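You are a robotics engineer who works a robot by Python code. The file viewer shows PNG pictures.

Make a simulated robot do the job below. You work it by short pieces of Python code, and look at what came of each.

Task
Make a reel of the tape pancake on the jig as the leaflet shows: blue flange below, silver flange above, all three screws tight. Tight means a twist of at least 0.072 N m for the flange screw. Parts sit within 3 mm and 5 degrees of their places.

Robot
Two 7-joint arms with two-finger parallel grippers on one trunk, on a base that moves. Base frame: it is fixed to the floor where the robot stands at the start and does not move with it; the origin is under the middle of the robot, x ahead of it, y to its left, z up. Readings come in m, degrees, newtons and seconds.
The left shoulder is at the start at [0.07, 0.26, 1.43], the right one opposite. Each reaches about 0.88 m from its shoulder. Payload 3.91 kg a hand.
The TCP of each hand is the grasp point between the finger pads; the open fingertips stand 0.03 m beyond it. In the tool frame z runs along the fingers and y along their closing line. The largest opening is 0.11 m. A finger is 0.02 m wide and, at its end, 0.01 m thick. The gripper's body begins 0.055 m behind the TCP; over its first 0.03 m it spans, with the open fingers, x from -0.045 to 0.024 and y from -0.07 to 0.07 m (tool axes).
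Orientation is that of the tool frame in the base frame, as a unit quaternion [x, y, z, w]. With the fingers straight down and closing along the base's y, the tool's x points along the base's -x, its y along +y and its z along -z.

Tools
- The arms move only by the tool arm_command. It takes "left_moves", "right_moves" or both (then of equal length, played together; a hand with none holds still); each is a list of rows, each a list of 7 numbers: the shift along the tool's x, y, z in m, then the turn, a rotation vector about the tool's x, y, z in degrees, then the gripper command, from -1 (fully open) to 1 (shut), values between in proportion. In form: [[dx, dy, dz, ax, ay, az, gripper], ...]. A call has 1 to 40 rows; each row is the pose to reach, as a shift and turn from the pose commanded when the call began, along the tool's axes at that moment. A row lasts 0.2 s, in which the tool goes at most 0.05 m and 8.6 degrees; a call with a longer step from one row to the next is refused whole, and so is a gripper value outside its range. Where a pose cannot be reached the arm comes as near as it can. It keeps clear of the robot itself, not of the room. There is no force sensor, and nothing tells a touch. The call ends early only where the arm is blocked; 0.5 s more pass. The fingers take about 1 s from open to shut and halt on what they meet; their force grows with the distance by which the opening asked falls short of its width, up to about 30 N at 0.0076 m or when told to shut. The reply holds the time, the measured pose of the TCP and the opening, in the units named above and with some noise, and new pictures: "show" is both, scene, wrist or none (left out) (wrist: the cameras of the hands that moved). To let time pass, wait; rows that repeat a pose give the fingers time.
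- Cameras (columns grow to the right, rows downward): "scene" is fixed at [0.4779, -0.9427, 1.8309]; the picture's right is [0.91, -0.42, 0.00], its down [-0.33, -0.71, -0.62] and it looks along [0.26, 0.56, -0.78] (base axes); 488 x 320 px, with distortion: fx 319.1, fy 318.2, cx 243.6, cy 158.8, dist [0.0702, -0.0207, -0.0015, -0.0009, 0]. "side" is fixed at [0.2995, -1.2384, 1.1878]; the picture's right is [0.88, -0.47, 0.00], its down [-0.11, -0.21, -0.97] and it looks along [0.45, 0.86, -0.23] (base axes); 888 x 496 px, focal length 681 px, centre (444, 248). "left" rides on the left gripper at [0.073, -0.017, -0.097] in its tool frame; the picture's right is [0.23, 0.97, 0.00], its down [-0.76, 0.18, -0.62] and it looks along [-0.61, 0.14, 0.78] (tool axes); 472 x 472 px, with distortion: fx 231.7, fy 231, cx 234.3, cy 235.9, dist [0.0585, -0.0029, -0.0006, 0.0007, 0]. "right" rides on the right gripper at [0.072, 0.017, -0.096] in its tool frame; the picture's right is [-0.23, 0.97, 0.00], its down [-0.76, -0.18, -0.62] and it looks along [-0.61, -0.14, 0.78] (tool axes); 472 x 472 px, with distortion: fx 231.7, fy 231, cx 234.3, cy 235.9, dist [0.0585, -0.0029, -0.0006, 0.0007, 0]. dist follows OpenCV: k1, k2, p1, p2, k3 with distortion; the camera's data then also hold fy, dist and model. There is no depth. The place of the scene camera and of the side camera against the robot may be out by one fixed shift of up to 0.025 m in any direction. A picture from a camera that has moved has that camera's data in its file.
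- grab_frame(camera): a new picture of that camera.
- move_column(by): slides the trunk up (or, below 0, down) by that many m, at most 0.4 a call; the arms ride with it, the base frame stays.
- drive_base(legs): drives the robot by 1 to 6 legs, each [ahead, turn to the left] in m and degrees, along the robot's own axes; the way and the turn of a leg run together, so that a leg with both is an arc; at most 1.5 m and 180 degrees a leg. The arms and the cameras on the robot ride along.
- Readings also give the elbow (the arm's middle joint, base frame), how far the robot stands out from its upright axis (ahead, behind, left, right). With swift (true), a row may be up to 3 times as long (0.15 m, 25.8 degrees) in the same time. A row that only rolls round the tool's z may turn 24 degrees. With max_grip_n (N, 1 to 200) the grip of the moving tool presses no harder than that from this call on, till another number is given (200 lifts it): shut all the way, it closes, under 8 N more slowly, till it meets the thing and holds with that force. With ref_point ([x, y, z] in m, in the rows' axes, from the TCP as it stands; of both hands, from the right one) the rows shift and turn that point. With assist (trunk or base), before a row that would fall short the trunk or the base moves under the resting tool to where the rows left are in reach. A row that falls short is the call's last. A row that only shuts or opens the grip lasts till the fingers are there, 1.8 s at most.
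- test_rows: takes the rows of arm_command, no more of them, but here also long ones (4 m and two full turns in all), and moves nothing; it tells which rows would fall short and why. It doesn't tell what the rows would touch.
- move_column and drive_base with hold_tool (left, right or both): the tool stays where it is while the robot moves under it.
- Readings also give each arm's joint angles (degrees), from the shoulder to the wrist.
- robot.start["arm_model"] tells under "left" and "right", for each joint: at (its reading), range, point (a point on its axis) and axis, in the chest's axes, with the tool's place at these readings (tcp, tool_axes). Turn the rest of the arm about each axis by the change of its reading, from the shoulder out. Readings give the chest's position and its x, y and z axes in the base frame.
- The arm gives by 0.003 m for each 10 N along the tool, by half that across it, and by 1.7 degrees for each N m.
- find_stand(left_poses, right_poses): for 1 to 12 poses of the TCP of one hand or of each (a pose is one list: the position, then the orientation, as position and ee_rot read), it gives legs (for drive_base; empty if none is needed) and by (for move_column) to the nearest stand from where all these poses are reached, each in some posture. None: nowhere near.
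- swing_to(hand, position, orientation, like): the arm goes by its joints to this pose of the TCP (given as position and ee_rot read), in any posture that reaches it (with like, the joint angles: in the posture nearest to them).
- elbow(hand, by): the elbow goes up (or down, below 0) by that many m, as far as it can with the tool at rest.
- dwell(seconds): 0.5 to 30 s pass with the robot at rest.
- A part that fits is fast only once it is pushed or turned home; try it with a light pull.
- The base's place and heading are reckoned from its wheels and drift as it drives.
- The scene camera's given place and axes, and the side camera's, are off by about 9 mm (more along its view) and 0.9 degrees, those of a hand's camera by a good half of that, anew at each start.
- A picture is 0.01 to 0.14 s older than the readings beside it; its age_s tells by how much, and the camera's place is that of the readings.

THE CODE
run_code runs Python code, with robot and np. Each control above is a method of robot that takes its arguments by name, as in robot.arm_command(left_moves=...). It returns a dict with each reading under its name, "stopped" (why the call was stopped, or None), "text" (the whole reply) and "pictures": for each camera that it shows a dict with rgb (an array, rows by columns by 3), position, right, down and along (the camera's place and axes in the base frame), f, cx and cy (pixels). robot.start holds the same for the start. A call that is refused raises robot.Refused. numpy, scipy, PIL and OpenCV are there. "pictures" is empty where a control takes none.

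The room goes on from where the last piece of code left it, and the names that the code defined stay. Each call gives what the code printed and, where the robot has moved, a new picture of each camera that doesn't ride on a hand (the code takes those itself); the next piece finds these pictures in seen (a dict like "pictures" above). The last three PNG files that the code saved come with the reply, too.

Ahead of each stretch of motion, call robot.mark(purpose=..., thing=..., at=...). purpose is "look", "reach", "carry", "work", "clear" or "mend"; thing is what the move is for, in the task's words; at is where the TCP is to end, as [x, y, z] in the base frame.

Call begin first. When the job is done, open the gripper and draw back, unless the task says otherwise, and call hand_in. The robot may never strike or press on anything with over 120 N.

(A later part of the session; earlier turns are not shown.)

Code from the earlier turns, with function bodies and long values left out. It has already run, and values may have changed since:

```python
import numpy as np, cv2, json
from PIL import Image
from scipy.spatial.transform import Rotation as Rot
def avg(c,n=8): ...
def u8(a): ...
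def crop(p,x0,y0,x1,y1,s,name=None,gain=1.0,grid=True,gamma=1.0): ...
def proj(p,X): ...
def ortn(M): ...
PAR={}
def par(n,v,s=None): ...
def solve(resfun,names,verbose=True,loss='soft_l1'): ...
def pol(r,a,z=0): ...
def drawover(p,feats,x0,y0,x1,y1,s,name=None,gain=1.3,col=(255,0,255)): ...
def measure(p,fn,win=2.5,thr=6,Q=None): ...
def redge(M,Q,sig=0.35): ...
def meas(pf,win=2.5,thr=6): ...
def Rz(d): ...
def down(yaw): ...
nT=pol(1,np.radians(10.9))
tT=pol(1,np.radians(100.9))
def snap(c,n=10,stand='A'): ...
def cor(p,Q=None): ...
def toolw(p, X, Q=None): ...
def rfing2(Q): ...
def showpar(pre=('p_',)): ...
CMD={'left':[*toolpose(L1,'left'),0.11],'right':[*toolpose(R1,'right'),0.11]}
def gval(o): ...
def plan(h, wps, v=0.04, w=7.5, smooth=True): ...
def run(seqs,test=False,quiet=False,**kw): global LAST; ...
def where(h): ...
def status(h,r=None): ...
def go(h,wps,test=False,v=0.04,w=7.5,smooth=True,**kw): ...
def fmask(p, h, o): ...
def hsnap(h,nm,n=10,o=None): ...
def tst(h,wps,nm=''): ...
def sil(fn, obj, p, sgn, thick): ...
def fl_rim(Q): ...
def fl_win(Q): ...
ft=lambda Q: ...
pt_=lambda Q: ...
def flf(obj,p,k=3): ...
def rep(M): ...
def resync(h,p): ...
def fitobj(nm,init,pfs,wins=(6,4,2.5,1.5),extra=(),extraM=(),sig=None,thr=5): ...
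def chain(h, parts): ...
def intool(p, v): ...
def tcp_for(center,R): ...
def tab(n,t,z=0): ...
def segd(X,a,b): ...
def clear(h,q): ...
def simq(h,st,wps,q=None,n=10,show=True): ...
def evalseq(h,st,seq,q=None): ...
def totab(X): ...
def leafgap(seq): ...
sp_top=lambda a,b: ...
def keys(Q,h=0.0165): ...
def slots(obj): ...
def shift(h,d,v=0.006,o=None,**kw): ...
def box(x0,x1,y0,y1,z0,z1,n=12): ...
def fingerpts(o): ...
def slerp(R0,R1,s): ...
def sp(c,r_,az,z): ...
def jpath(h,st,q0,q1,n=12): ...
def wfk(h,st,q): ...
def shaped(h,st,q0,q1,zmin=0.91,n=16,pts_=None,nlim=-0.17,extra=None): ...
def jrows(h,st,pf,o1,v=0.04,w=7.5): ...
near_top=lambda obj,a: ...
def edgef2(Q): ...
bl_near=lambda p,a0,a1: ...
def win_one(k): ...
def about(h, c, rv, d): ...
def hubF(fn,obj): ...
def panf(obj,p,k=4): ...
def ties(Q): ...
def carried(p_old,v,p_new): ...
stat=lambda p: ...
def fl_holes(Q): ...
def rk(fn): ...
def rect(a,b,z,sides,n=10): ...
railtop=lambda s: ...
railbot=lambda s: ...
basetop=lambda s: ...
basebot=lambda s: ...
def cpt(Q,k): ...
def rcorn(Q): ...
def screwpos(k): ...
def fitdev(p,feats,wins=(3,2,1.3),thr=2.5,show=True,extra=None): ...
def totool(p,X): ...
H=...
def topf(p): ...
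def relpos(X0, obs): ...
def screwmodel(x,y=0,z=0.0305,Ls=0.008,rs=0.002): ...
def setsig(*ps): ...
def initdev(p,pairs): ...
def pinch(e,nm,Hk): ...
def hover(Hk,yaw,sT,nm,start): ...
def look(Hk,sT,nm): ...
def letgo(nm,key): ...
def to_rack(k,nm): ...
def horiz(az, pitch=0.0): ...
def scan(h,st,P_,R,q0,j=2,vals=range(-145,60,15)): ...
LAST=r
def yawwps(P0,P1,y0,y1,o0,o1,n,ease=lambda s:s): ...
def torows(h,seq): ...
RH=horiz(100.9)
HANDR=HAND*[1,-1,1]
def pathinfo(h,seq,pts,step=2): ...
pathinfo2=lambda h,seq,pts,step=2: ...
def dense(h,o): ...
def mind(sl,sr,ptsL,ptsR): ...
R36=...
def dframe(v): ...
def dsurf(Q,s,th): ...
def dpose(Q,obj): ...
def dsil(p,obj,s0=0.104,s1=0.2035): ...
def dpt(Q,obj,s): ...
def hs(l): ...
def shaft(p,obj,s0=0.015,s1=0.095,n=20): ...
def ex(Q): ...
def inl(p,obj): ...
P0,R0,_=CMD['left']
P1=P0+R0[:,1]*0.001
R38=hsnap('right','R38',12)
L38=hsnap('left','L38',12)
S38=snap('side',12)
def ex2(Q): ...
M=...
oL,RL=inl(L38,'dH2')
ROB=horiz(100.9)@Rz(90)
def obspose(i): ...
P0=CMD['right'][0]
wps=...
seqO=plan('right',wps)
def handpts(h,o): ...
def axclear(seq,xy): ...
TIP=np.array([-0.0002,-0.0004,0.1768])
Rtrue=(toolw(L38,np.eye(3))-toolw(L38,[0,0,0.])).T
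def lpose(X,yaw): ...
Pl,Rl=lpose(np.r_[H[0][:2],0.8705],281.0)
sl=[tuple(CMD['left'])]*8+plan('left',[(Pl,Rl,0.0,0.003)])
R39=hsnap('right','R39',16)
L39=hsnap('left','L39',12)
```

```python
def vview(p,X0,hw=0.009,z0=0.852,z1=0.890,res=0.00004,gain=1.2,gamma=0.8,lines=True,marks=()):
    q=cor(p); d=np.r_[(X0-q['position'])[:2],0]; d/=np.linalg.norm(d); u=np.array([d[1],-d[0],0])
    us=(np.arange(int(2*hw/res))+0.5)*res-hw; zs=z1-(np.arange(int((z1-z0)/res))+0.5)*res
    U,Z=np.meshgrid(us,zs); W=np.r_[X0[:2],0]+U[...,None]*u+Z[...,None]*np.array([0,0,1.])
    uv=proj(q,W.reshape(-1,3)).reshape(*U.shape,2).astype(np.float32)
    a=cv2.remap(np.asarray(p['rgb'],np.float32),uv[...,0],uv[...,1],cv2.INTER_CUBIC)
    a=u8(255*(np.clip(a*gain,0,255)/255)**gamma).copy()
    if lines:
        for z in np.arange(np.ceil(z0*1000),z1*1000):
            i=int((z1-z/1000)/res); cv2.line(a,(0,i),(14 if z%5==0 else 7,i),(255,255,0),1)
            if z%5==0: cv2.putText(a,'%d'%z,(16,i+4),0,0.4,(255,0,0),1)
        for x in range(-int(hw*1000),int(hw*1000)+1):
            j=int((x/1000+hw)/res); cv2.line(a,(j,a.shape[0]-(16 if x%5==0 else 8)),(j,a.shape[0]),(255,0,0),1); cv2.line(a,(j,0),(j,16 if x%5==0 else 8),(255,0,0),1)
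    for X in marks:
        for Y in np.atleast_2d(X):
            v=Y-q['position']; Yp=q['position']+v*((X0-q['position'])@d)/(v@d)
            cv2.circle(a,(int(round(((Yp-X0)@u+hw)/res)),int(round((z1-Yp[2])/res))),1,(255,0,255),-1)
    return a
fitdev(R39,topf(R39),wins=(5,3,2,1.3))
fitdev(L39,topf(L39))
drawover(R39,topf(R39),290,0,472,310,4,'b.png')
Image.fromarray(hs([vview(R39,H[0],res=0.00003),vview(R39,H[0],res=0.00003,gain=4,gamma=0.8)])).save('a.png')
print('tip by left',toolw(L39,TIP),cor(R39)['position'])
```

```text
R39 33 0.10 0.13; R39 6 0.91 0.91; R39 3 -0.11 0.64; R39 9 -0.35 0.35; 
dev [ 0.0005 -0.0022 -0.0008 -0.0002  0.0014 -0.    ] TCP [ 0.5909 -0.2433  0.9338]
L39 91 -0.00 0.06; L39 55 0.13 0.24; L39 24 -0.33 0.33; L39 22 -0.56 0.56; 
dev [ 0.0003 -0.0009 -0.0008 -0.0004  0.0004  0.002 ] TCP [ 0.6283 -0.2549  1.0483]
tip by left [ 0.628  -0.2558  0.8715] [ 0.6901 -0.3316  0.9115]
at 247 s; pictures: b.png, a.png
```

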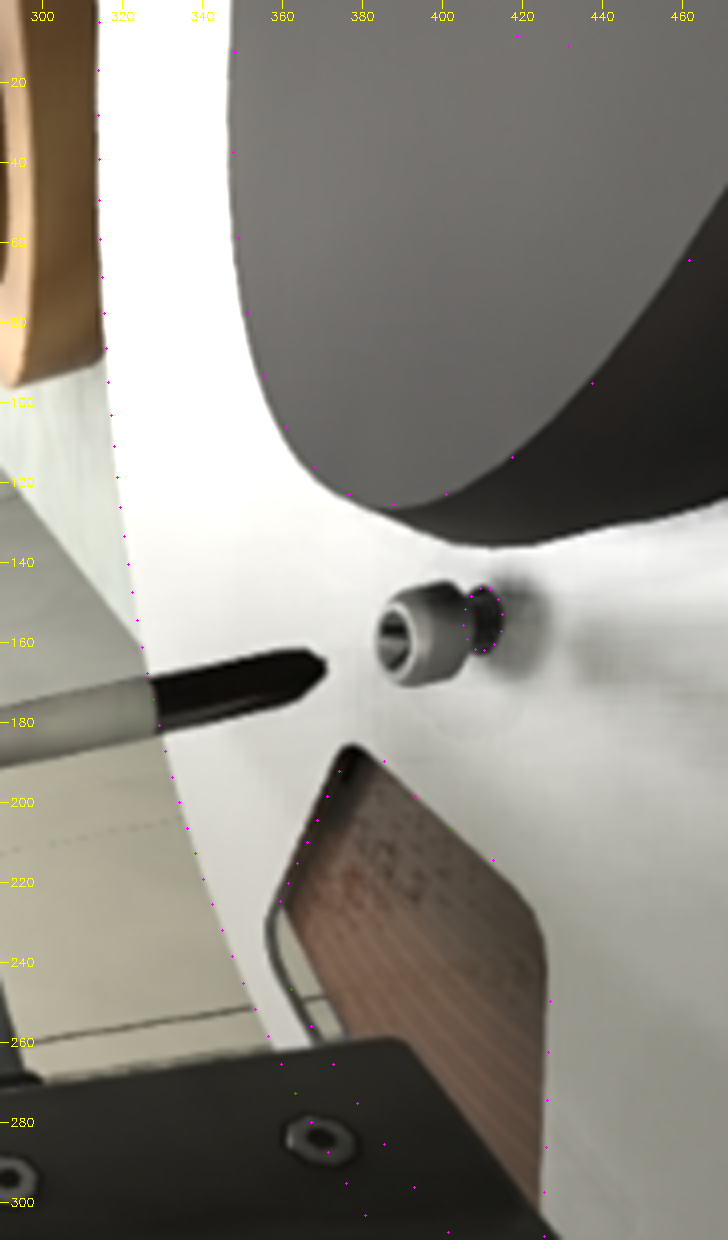

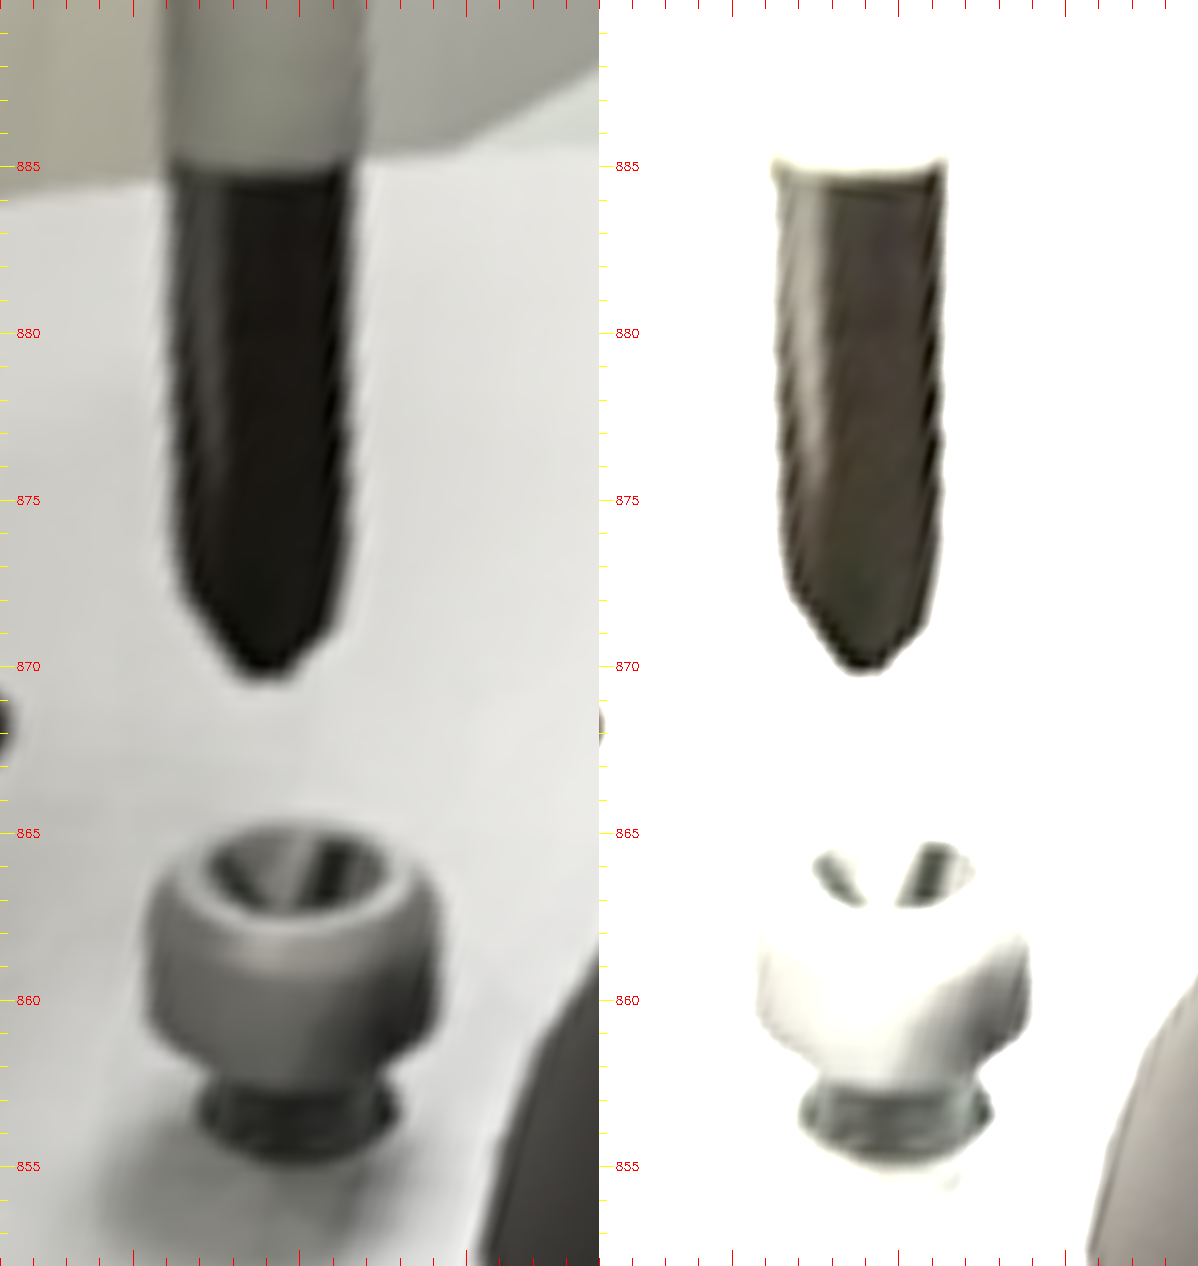

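```python
TIP=np.array([-0.0002,-0.0004,0.1783])
robot.mark(purpose='work',thing='front screw',at=[0.6286,-0.2549,1.039])
d=0.00085*nT+0.00045*tT
P0,R0,_=CMD['left']
run({'left':[(P0+d*0.6+[0,0,-0.002],R0,0.),(P0+d+[0,0,-0.0045],R0,0.),(P0+d+[0,0,-0.006],R0,0.)]})
def rlook(n=10):
    p=dict(RB); q=avg('right',n); p['rgb']=q['rgb']; p.pop('spl',None); return p
RB=R39
A1=rlook(); L40=hsnap('left','L40',12); setsig(L40); fitdev(L40,topf(L40))
print('tip by left',toolw(L40,TIP)-H[0])
Image.fromarray(hs([vview(R39,H[0],res=0.00004),vview(A1,H[0],res=0.00004),crop(L40,220,122,250,162,22,gain=1.2)])).save('a.png')
```

```text
left t 247.6 at [ 0.6275 -0.253   1.0433] read [ 0.6295 -0.2533  1.0422] off cmd mm [-2.2  1.1  2. ] deg [-0.3   0.12  0.2 ] open 0.0326 q [89.5, 4.4, -116.6, 100.7, -63.6, -5.2, 95.2] chest z 1.4328
L40 91 0.01 0.07; L40 55 0.21 0.26; L40 23 -0.34 0.34; L40 24 -0.62 0.62; 
dev [ 0.0021 -0.0004 -0.0002  0.     -0.0006  0.0015] TCP [ 0.6296 -0.2534  1.0431]
tip by left [0.0004 0.0003 0.0083]
at 248 s; pictures: scene, side, a.png
```

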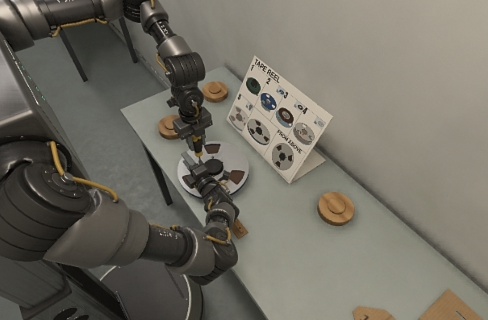

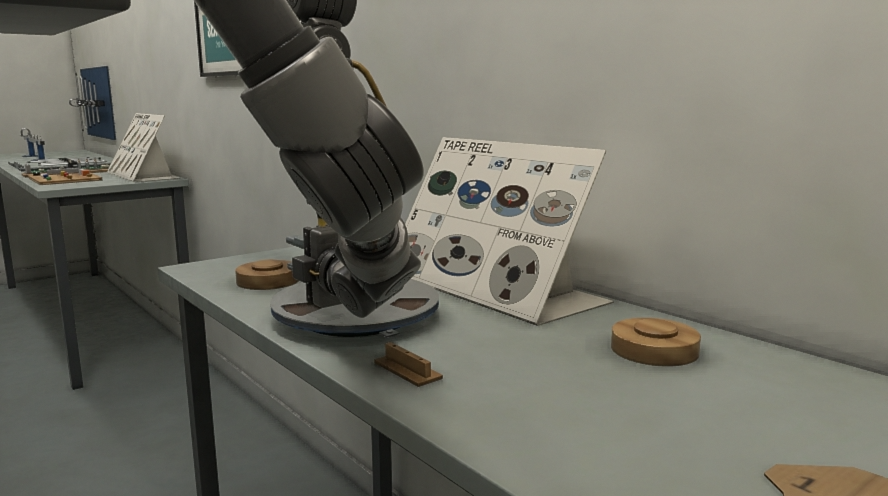

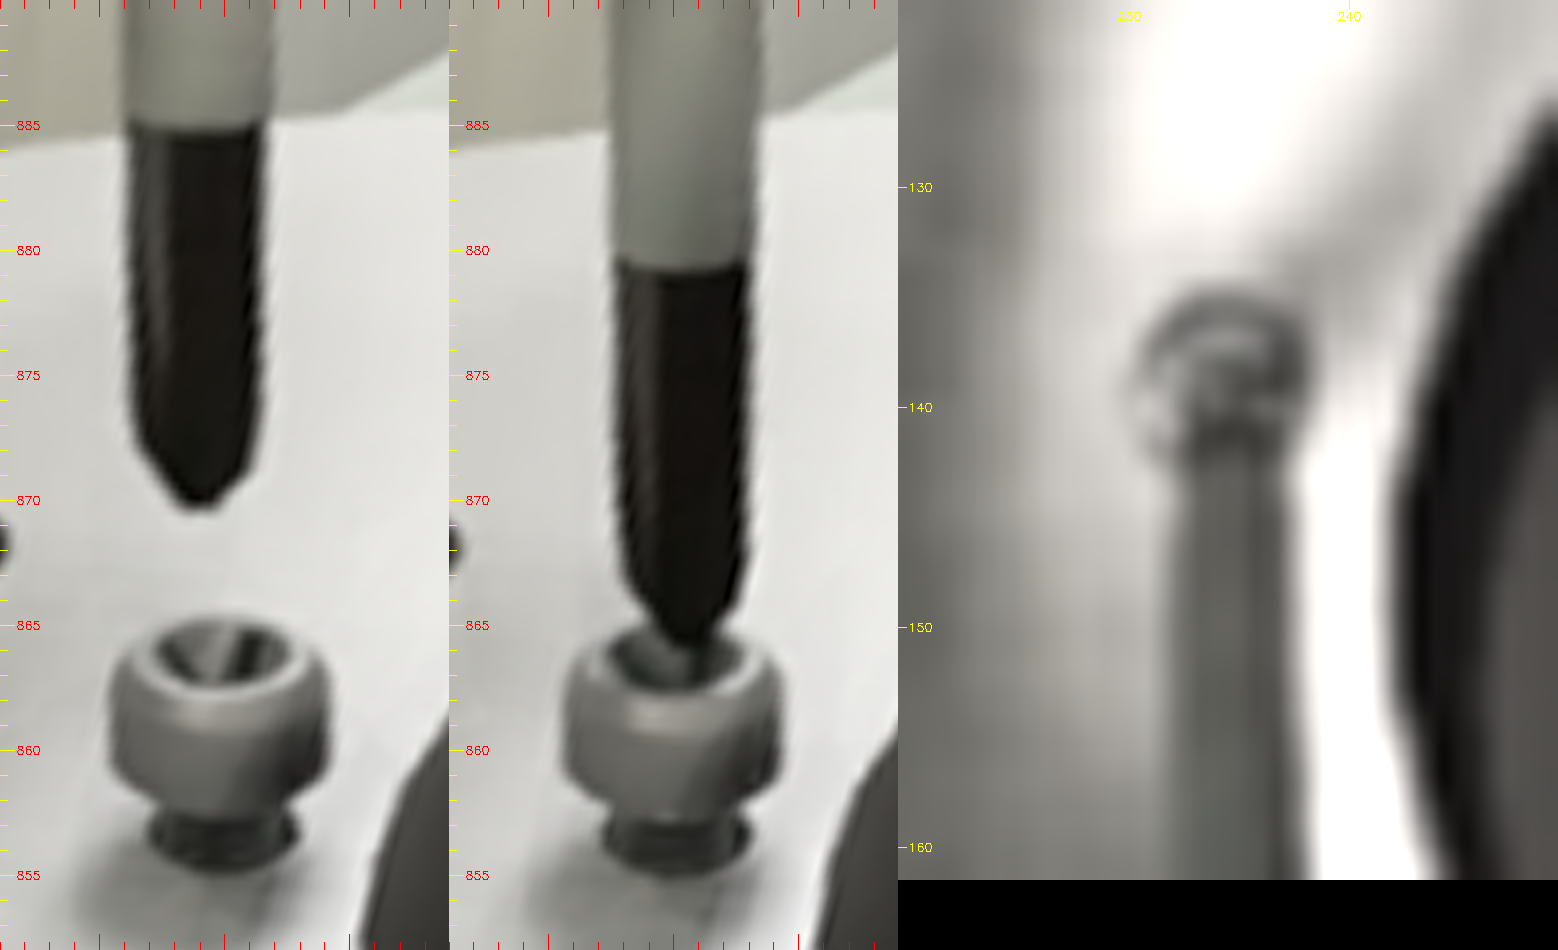

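```python
def vraw(p,X0,hw=0.009,z0=0.850,z1=0.895,res=0.00005):
    q=cor(p); d=np.r_[(X0-q['position'])[:2],0]; d/=np.linalg.norm(d); u=np.array([d[1],-d[0],0])
    us=(np.arange(int(2*hw/res))+0.5)*res-hw; zs=z1-(np.arange(int((z1-z0)/res))+0.5)*res
    U,Z=np.meshgrid(us,zs); W=np.r_[X0[:2],0]+U[...,None]*u+Z[...,None]*np.array([0,0,1.])
    uv=proj(q,W.reshape(-1,3)).reshape(*U.shape,2).astype(np.float32)
    return cv2.remap(np.asarray(p['rgb'],np.float32).mean(2),uv[...,0],uv[...,1],cv2.INTER_CUBIC),us*1e3,zs*1e3
from scipy.ndimage import gaussian_filter1d as gf
def vmeas(p,X0):
    g,us,zs=vraw(p,X0)
    c=gf(g[:,abs(us)<1.5].mean(1),3,order=1); m=(zs>868)&(zs<893); zb=zs[m][np.argmin(c[m])]
    row=gf(g[(zs<zb-2)&(zs>zb-7)].mean(0),3,order=1); ul,ur=us[np.argmin(row)],us[np.argmax(row)]; uc=(ul+ur)/2
    c=gf(g[:,abs(us-uc)<1.0].mean(1),3,order=1); zb=zs[m][np.argmin(c[m])]
    return dict(u=round(uc,2),w=round(ur-ul,2),tipz=round(zb-14.75,2))
print(vmeas(R39,H[0]),vmeas(A1,H[0]))
P0,R0,_=CMD['left']; d=-0.0002*pol(1,np.radians(38.7))
run({'left':[(P0+d+[0,0,-0.0015],R0,0.),(P0+d+[0,0,-0.003],R0,0.),(P0+d+[0,0,-0.0045],R0,0.)]})
A2=rlook(); L41=hsnap('left','L41',12); setsig(L41); fitdev(L41,topf(L41))
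print('tip by left',toolw(L41,TIP)-H[0],vmeas(A2,H[0]))
Image.fromarray(hs([vview(A1,H[0],res=0.00004),vview(A2,H[0],res=0.00004),crop(L41,195,122,280,300,5,gain=1.2)])).save('a.png')
```

```text
{'u': np.float64(-1.17), 'w': np.float64(5.5), 'tipz': np.float64(870.08)} {'u': np.float64(0.38), 'w': np.float64(5.5), 'tipz': np.float64(864.48)}
left t 248.5 at [ 0.6277 -0.2533  1.0398] read [ 0.629  -0.2557  1.0391] off cmd mm [-1.9  0.8  3. ] deg [-0.21  0.14  0.21] open 0.0326 q [89.0, 4.1, -116.8, 100.0, -63.5, -5.3, 94.9] chest z 1.4334
L41 89 -0.00 0.07; L41 54 0.21 0.25; L41 26 -0.45 0.45; L41 23 -0.49 0.49; 
dev [ 0.0015 -0.0004 -0.0004  0.0003 -0.0003  0.0013] TCP [ 0.6291 -0.2537  1.0393]
tip by left [-0.0002  0.0003  0.0046] {'u': np.float64(0.45), 'w': np.float64(5.45), 'tipz': np.float64(860.52)}
at 249 s; pictures: scene, side, a.png
```

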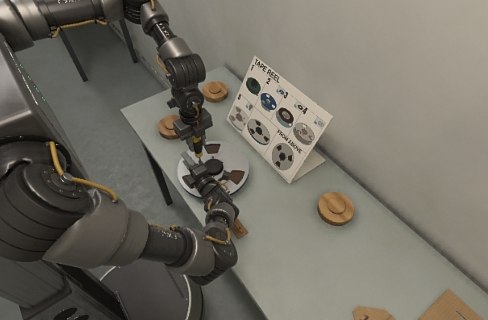

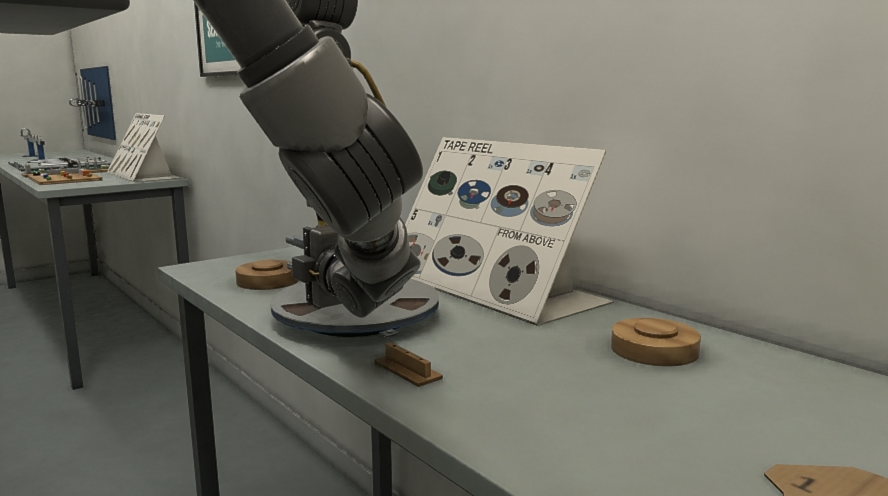

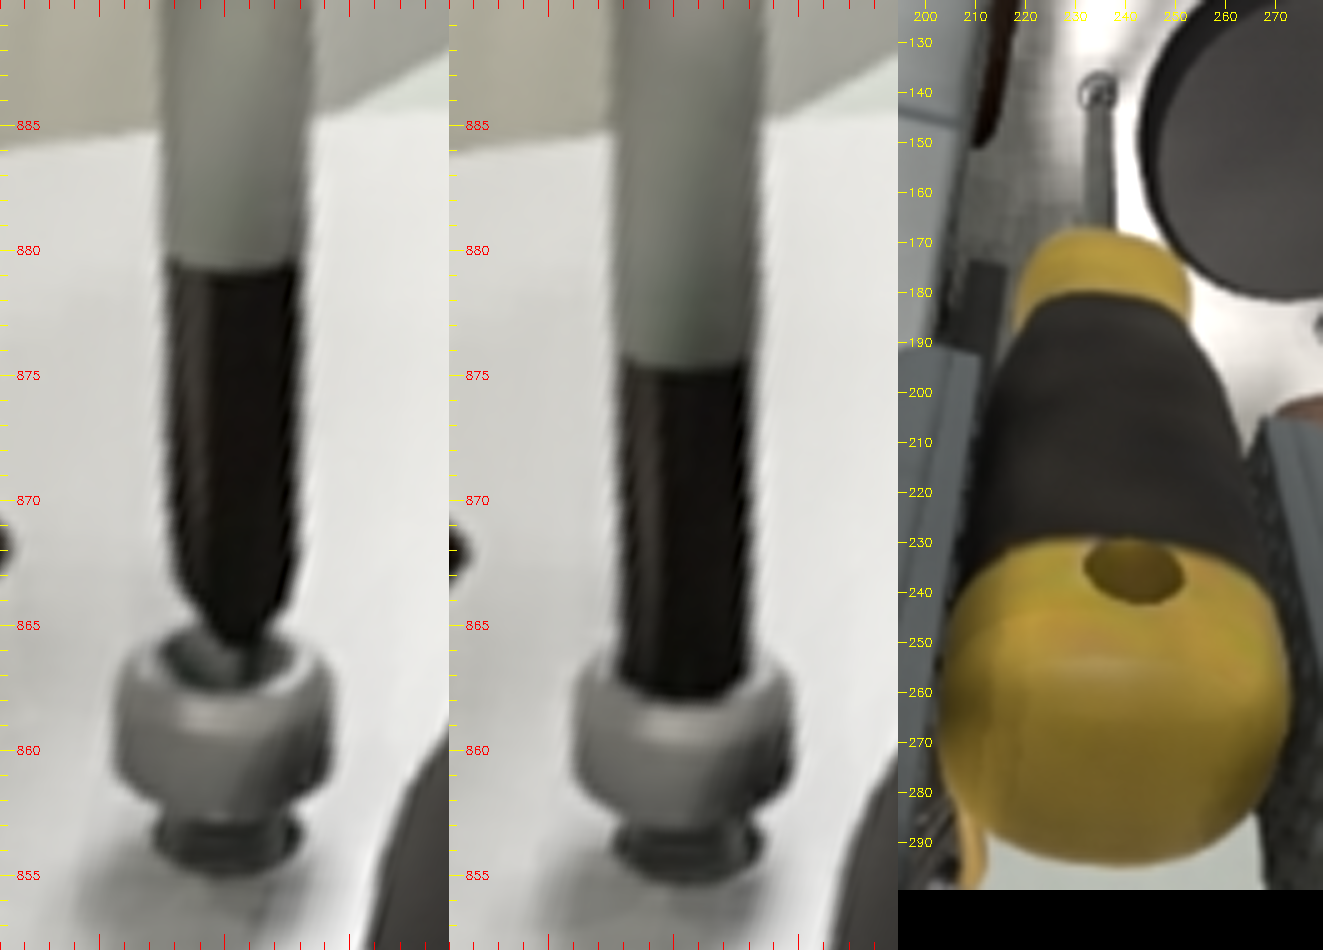

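```python
def statf(p):
    return flf('top',p,2)+[sp_top(0,360)]
def setref(p):
    global RB,RBM
    RB=p; RBM=[measure(p,f,2.5,4) for f in statf(p)]; RBM=[m for m in RBM if m]
cnt=[0]
def rlook(n=10):
    cnt[0]+=1; p=dict(RB); p['rgb']=avg('right',n)['rgb']; p.pop('spl',None); p['dev']='O%d'%cnt[0]
    par('d_'+p['dev'],PAR['d_'+RB['dev']],[.001]*3+[.0008]*3)
    for w in (4,2):
        M=[]
        for m0 in RBM:
            m=measure(p,m0['fn'],w,4)
            if not m: continue
            cm,i0,i1=np.intersect1d(m0['i'],m['i'],return_indices=True)
            ok=abs(m0['off'][i0])<1.6; i0,i1=i0[ok],i1[ok]
            if len(i0): M.append(dict(p=p,fn=m['fn'],i=m['i'][i1],n=m['n'][i1],uv=m['uv'][i1]-m['n'][i1]*m0['off'][i0,None]))
        solve(lambda Q:redge(M,Q,0.15),['d_'+p['dev']],verbose=False,loss='cauchy')
    p['shift']=np.round((PAR['d_'+p['dev']]-PAR['d_'+RB['dev']])*1e3,2); return p
setref(R39)
A2=rlook(); print(A2['shift'],vmeas(A2,H[0]))
def stroke(deg,dz,step=15,pre=0.,ease=True):
    # clockwise (seen from above) roll about the tip, sinking by dz; pre is an extra press in the first row
    P0,R0,_=CMD['left']; c=P0+R0@TIP; n=int(np.ceil(abs(deg)/step)); seq=[]
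    ss=np.linspace(0,1,n+1)[1:]
    if ease and n>=4: w=np.r_[0.5,np.ones(n-1),0.5]; ss=np.cumsum(w)/w.sum()
    for s in ss:
        R=R0@Rz(deg*s); seq.append((c+[0,0,-pre-dz*s]-R@TIP,R,0.))
    return seq
sq=stroke(90,0.0002,pre=0.001)
try: run({'left':sq})
except robot.Refused as e:
    print('refused',e); 
A3=rlook(); L42=hsnap('left','L42',12); setsig(L42); fitdev(L42,topf(L42))
print('tip by left',toolw(L42,TIP)-H[0],A3['shift'],vmeas(A3,H[0]))
Image.fromarray(hs([vview(A2,H[0],res=0.00004),vview(A3,H[0],res=0.00004),crop(L42,195,122,280,300,5,gain=1.2)])).save('a.png')
```

```text
[-0.56 -0.15  0.3  -1.13 -0.27  0.17] {'u': np.float64(-0.1), 'w': np.float64(5.45), 'tipz': np.float64(860.92)}
left t 250.4 at [ 0.6285 -0.2545  1.0391] read [ 0.6276 -0.2545  1.0398] off cmd mm [-1.   0.3  3.5] deg [0.06 0.06 0.2 ] open 0.0326 q [94.6, 0.8, -125.2, 101.3, -54.6, -1.9, 8.5] chest z 1.4293
L42 60 0.05 0.07; L42 47 0.07 0.38; L42 30 -0.16 0.16; L42 29 -0.07 0.54; 
dev [ 0.0006 -0.001   0.0001 -0.0001 -0.0001  0.0029] TCP [ 0.6291 -0.2555  1.0392]
tip by left [ 0.     -0.0001  0.0045] [-0.87  0.13  0.26 -0.64 -0.34  0.01] {'u': np.float64(-0.15), 'w': np.float64(5.45), 'tipz': np.float64(860.62)}
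at 250 s; pictures: scene, side, a.png
```

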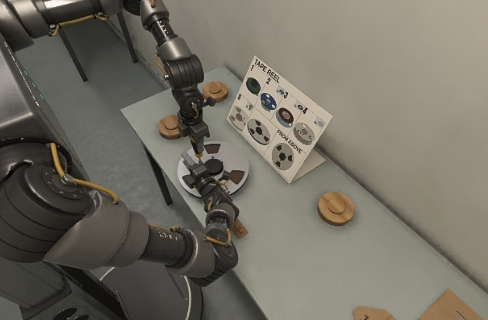

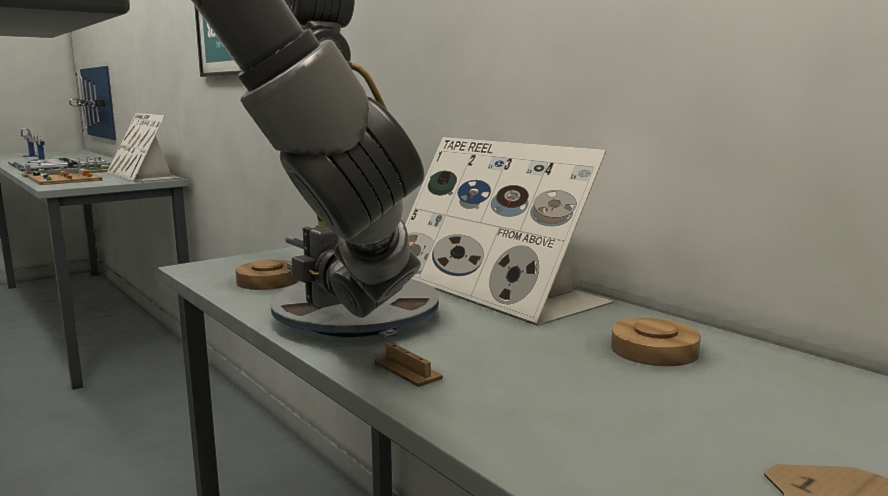

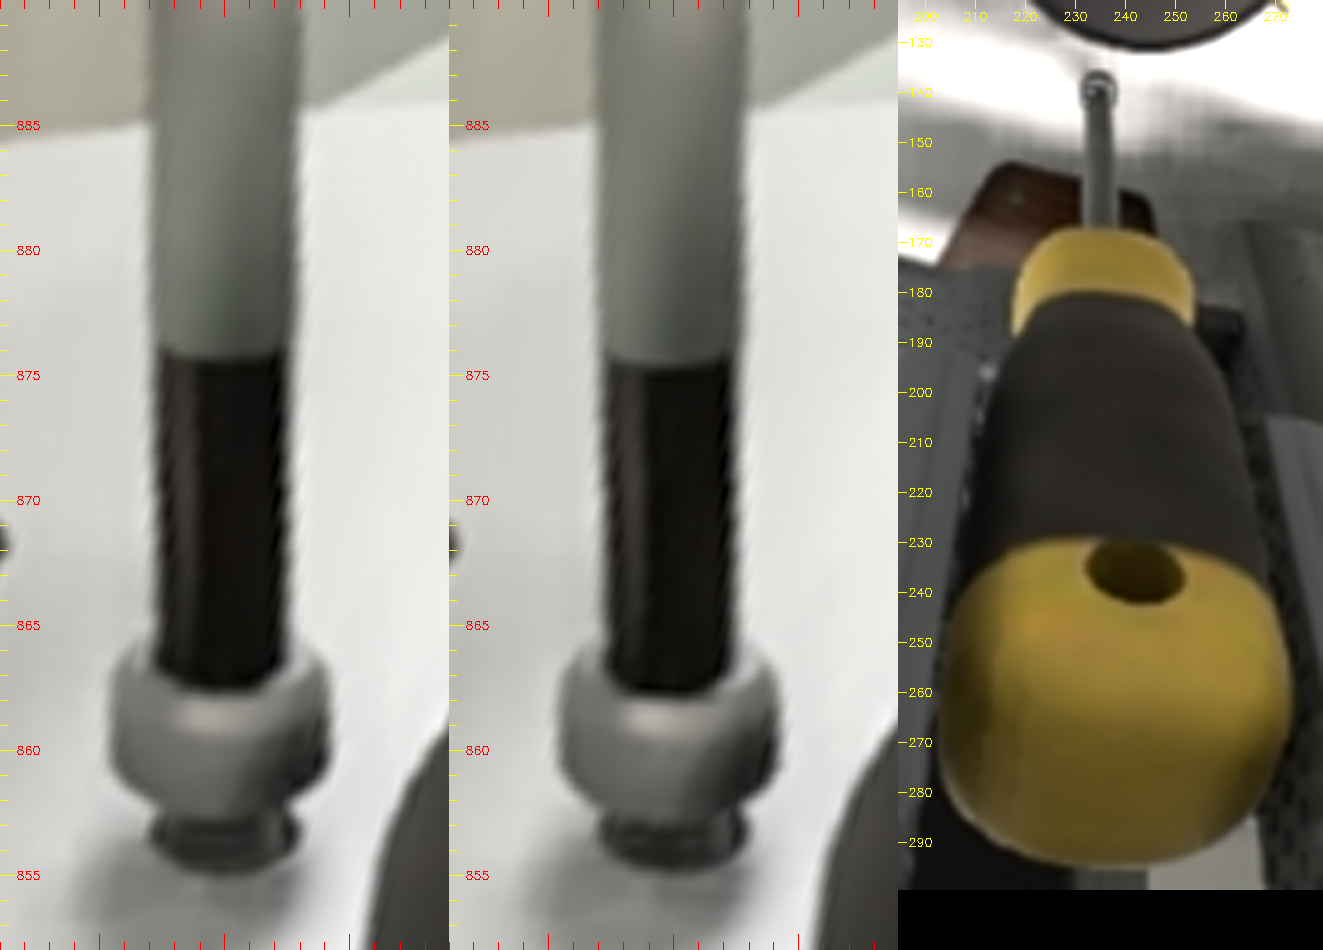

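```python
def vmeas(p,X0):
    g,us,zs=vraw(p,X0)
    def sub(x,y,k): 
        a,b,c=y[k-1:k+2]; return x[k]+(x[1]-x[0])*0.5*(a-c)/(a-2*b+c-1e-12)
    m=np.where((zs>868)&(zs<893))[0]
    c=gf(g[:,abs(us)<1.5].mean(1),3,order=1); zb=zs[m[np.argmin(c[m])]]
    row=gf(g[(zs<zb-2)&(zs>zb-7)].mean(0),3,order=1); ul,ur=sub(us,row,np.argmin(row)),sub(us,row,np.argmax(row)); uc=(ul+ur)/2
    c=gf(g[:,abs(us-uc)<1.0].mean(1),3,order=1); zb=sub(zs,c,m[np.argmin(c[m])])
    c=gf(g[:,abs(us+0.15)<0.8].mean(1),3,order=1); m=np.where((zs>857.5)&(zs<863.2))[0]; zr=sub(zs,c,m[np.argmax(c[m])])
    return dict(u=float(round(uc,2)),tipz=float(round(zb-14.75,2)),rim=float(round(zr,2)))
for p in (R39,A1,A2,A3): print(vmeas(p,H[0]))
LOG=[]
def look(i,prev,lab='',show=True):
    p=rlook(); l=hsnap('left','L%d'%(100+cnt[0]),8); setsig(l)
    m=vmeas(p,H[i]); tipc=CMD['left'][0]+CMD['left'][1]@TIP
    print(lab,m,'cmd tip',np.round((tipc-np.r_[H[i][:2],0])*1e3,2),'q7',LAST['left_joint angles'][6])
    LOG.append((i,lab,p,l,m,tipc,LAST['left_joint angles']))
    if show: Image.fromarray(hs([vview(x,H[i],res=0.00004,z1=0.884) for x in list(prev)+[p]]+[crop(l,195,122,280,300,4,gain=1.2)])).save('a.png')
    return p,l
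run({'left':stroke(150,0.00033,step=20)})
A4,L43=look(0,[A2,A3],'240')
```

```text
{'u': -1.19, 'tipz': 870.08, 'rim': 862.49}
{'u': 0.36, 'tipz': 864.45, 'rim': 862.18}
{'u': -0.1, 'tipz': 860.9, 'rim': 862.16}
{'u': -0.15, 'tipz': 860.61, 'rim': 861.96}
left t 252.8 at [ 0.6284 -0.2532  1.0381] read [ 0.6283 -0.2534  1.04  ] off cmd mm [-0.4  1.   2.8] deg [-0.29  0.03  0.3 ] open 0.0326 q [96.2, -0.5, -128.8, 101.6, -50.5, -1.0, -140.4] chest z 1.433
240 {'u': -0.15, 'tipz': 860.33, 'rim': 861.62} cmd tip [  0.59   0.48 856.97] q7 -140.4
at 253 s; pictures: scene, side, a.png
```

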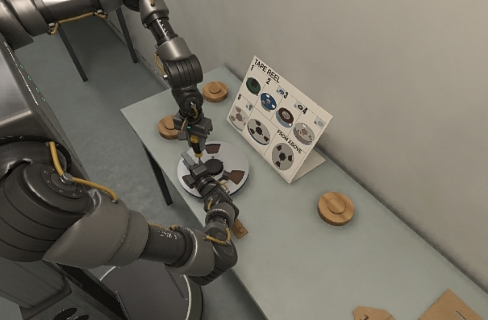

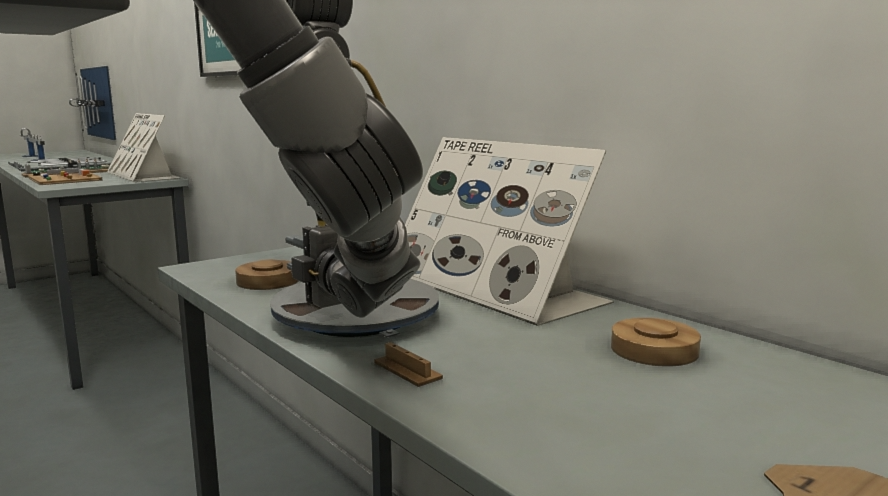

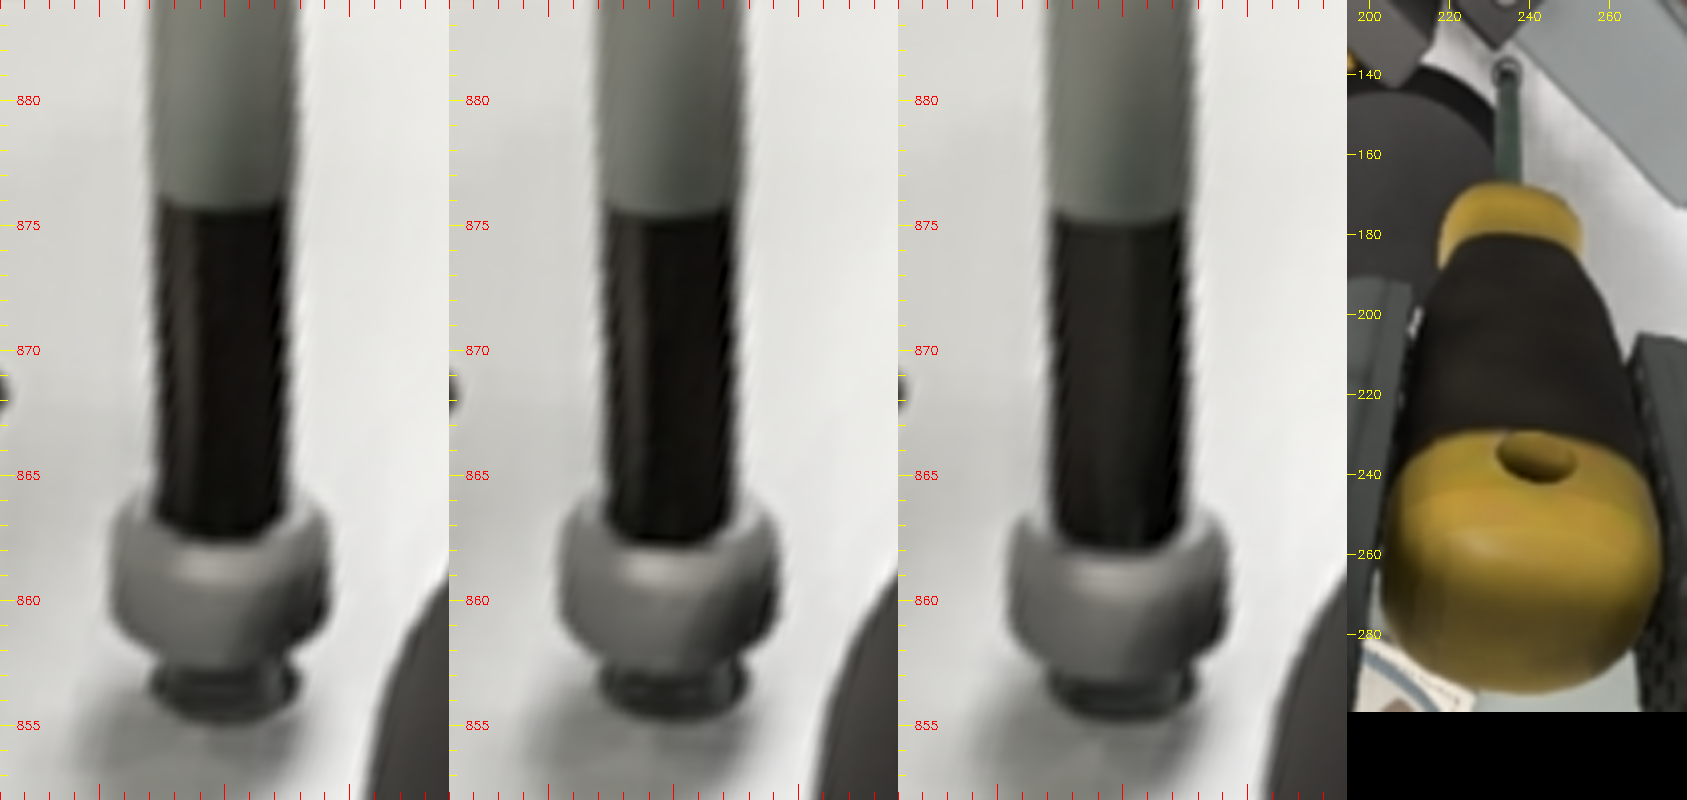

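```python
def vert(dzs):
    P0,R0,_=CMD['left']; return [(P0+[0,0,d],R0,0.) for d in dzs]
run({'left':vert([0.004,0.0075])})
A5,L44=look(0,[A3,A4],'lift')
```

```text
left t 253.8 at [ 0.6281 -0.2559  1.0438] read [ 0.6286 -0.2555  1.0437] off cmd mm [-0.6 -1.7  1. ] deg [-0.21  0.03 -0.05] open 0.0326 q [96.8, -0.5, -128.5, 102.3, -50.8, -0.9, -140.1] chest z 1.4328
lift {'u': -1.41, 'tipz': 865.48, 'rim': 861.95} cmd tip [  0.59   0.48 864.47] q7 -140.1
at 254 s; pictures: scene, side, a.png
```

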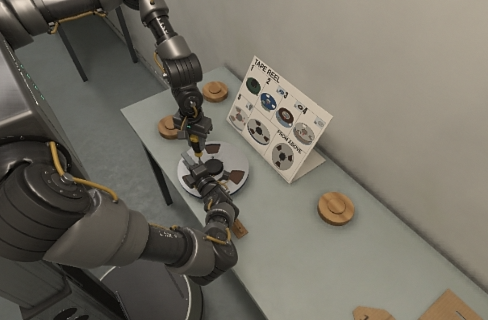

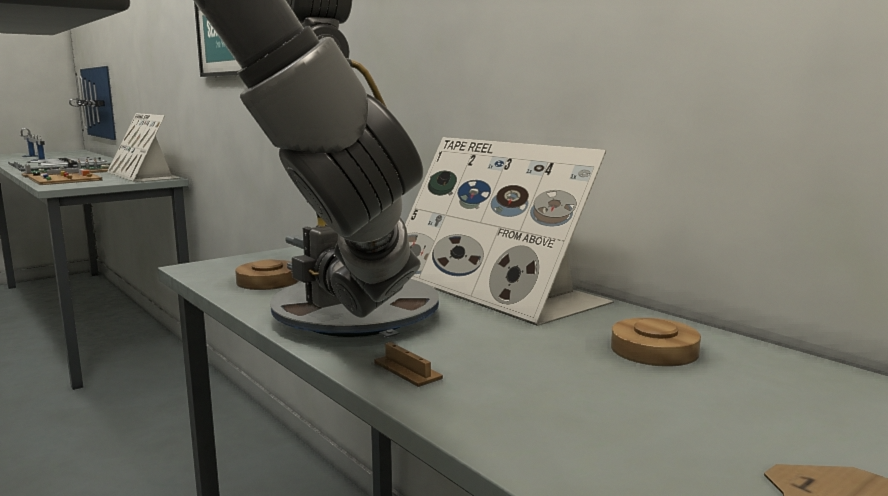

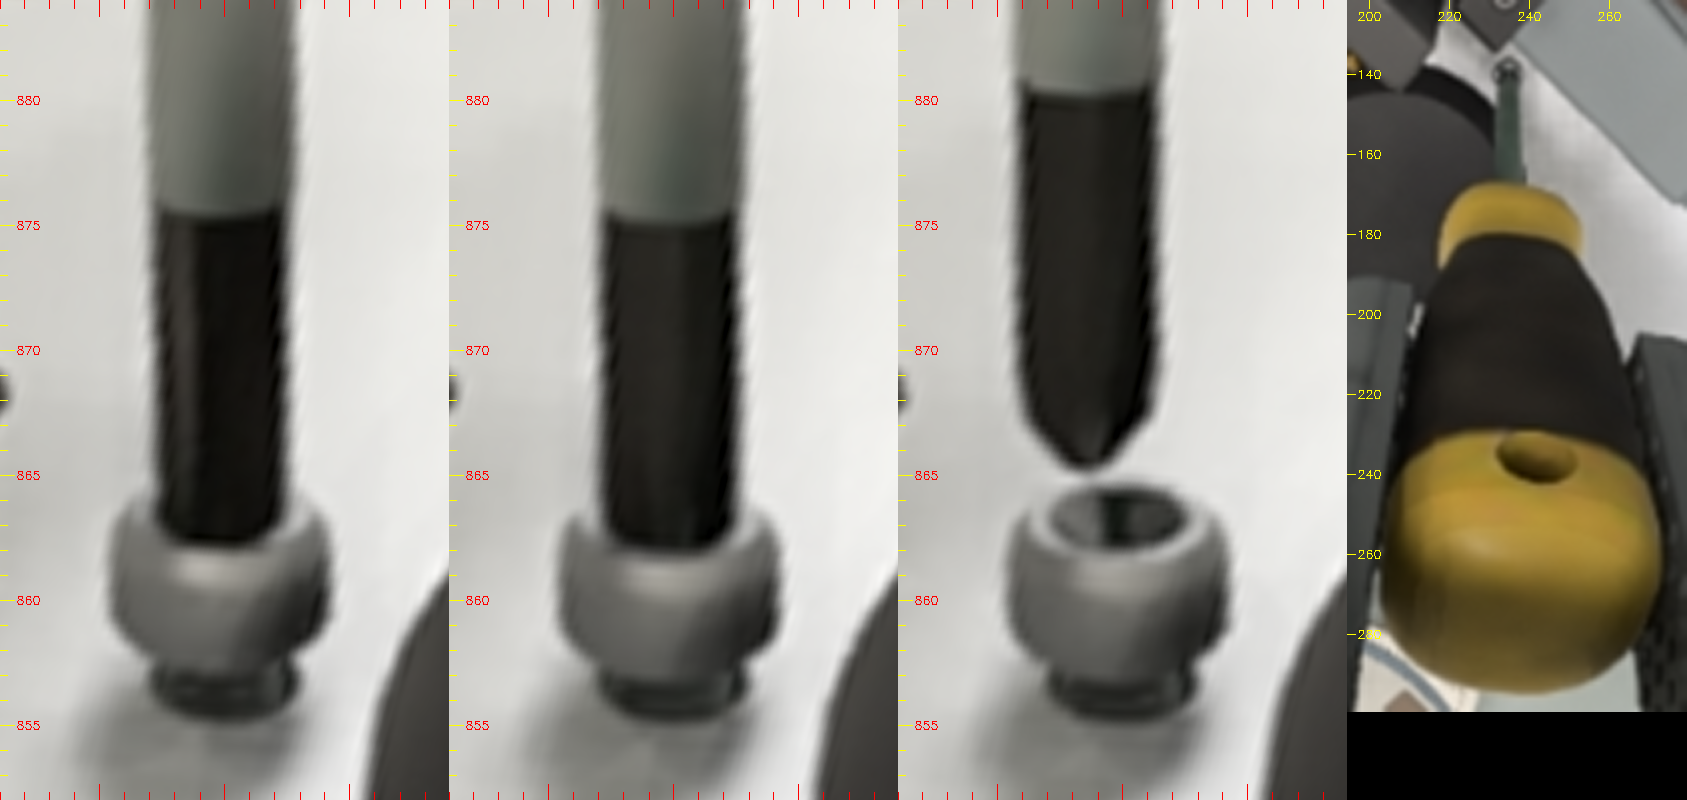

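```python
def seqs(*parts):
    sv=list(CMD['left']); out=[]
    for f in parts:
        out+=f(); CMD['left']=list(out[-1])
    CMD['left']=sv; return out
run({'left':seqs(lambda:stroke(-270,0,step=23),lambda:vert([-0.002,-0.003]))})
A6,L45=look(0,[A4,A5],'back')
fitdev(L45,topf(L45)); print('tip by left',toolw(L45,TIP)-H[0])
```

```text
left t 257.1 at [ 0.6278 -0.2532  1.041 ] read [ 0.628  -0.2538  1.0407] off cmd mm [-1.6  0.8  1.2] deg [-0.54  0.03 -0.15] open 0.0326 q [85.2, 6.2, -110.3, 99.8, -69.7, -8.1, 122.7] chest z 1.4328
back {'u': -0.76, 'tipz': 862.3, 'rim': 861.56} cmd tip [  0.59   0.48 861.47] q7 122.7
L105 94 -0.01 0.09; L105 45 0.16 0.25; L105 22 -0.19 0.31; L105 22 0.10 0.80; 
dev [ 0.0009 -0.0004 -0.      0.0005  0.0002  0.0011] TCP [ 0.6287 -0.2536  1.0409]
tip by left [-0.0002 -0.0007  0.0062]
at 257 s; pictures: scene, side, a.png
```

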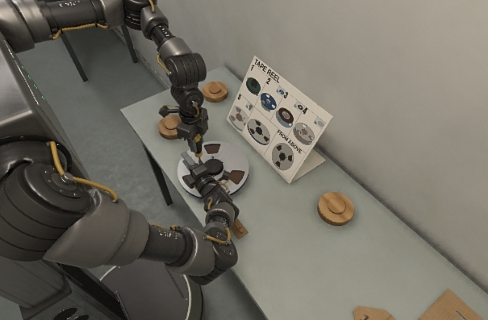

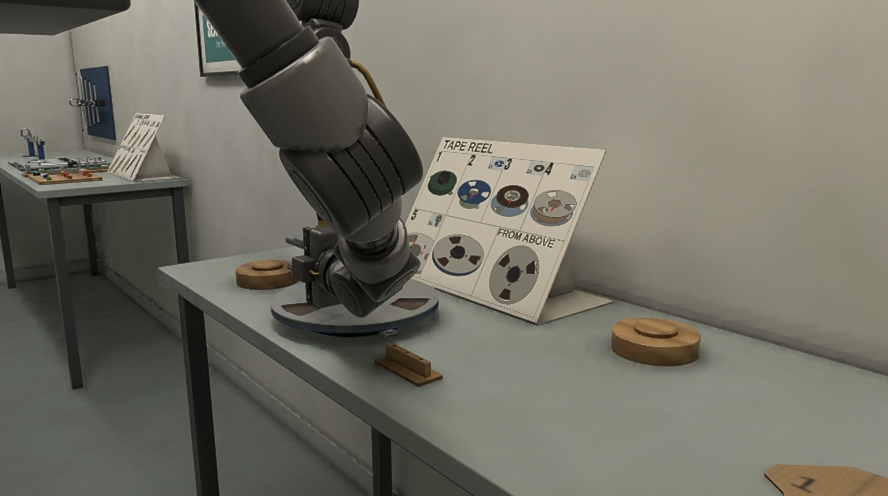

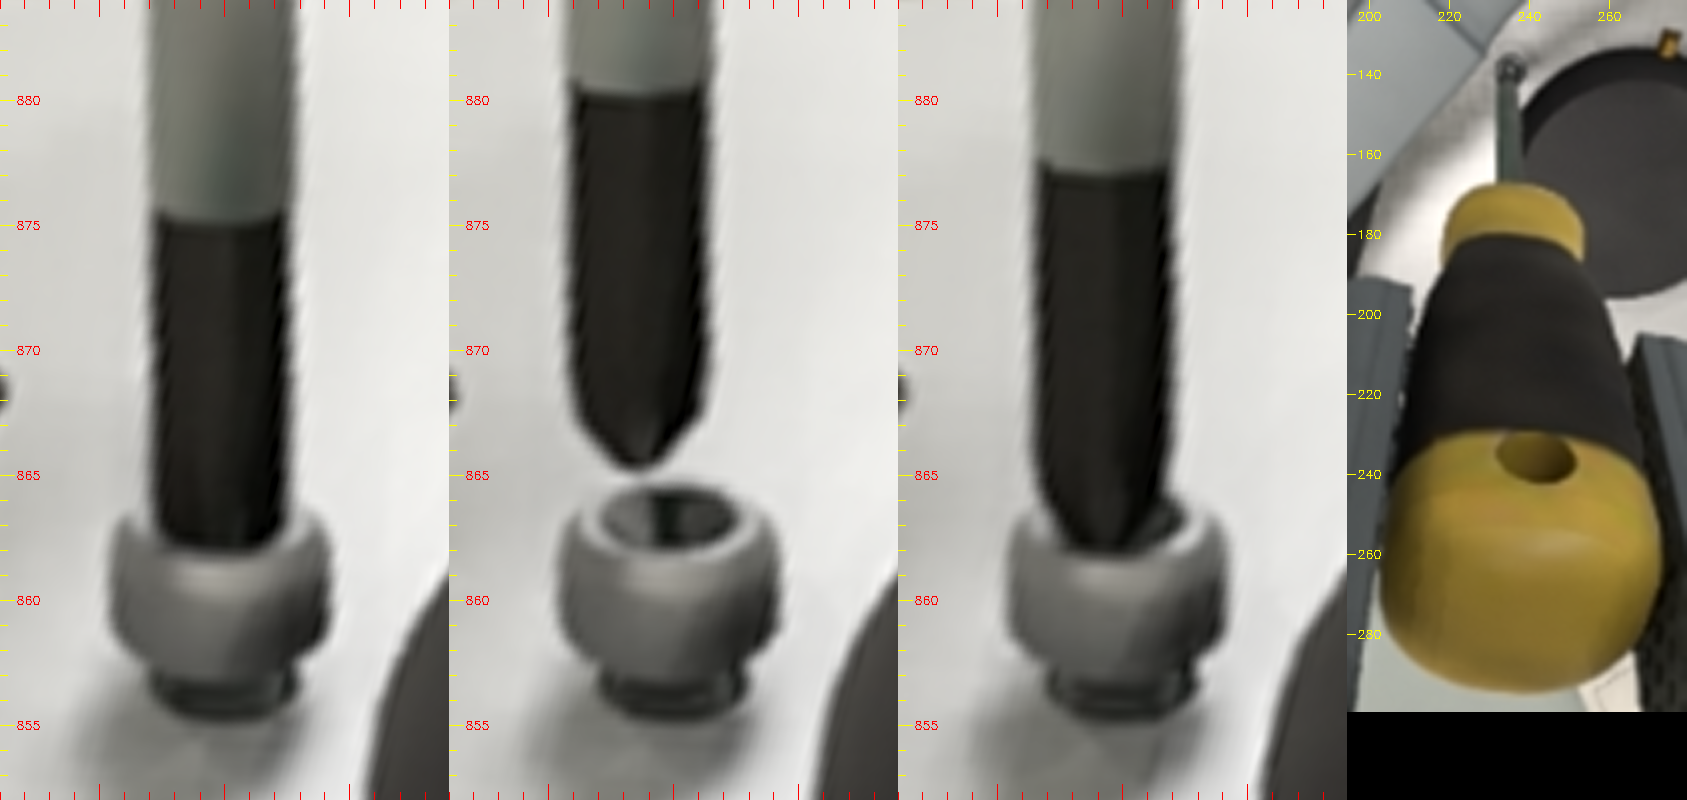

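```python
def seat(dz,dxy=(0,0,0)):
    P0,R0,_=CMD['left']; dxy=np.array(dxy,float); return [(P0+dxy+[0,0,-dz*s],R0,0.) for s in (0.6,1.0)]
UU=pol(1,np.radians(38.7))
run({'left':seqs(lambda:seat(0.0039,0.0003*UU),lambda:stroke(270,0.0006,step=21))})
A7,L46=look(0,[A4,A6],'510')
```

```text
left t 260.7 at [ 0.6279 -0.2546  1.0382] read [ 0.6293 -0.2533  1.0376] off cmd mm [-1.1 -0.6  2.9] deg [-0.24  0.07 -0.39] open 0.0325 q [96.5, -0.2, -128.5, 102.0, -50.7, -0.8, -140.9] chest z 1.4284
510 {'u': -0.12, 'tipz': 859.82, 'rim': 861.02} cmd tip [  0.83   0.67 856.97] q7 -140.9
at 261 s; pictures: scene, side, a.png
```

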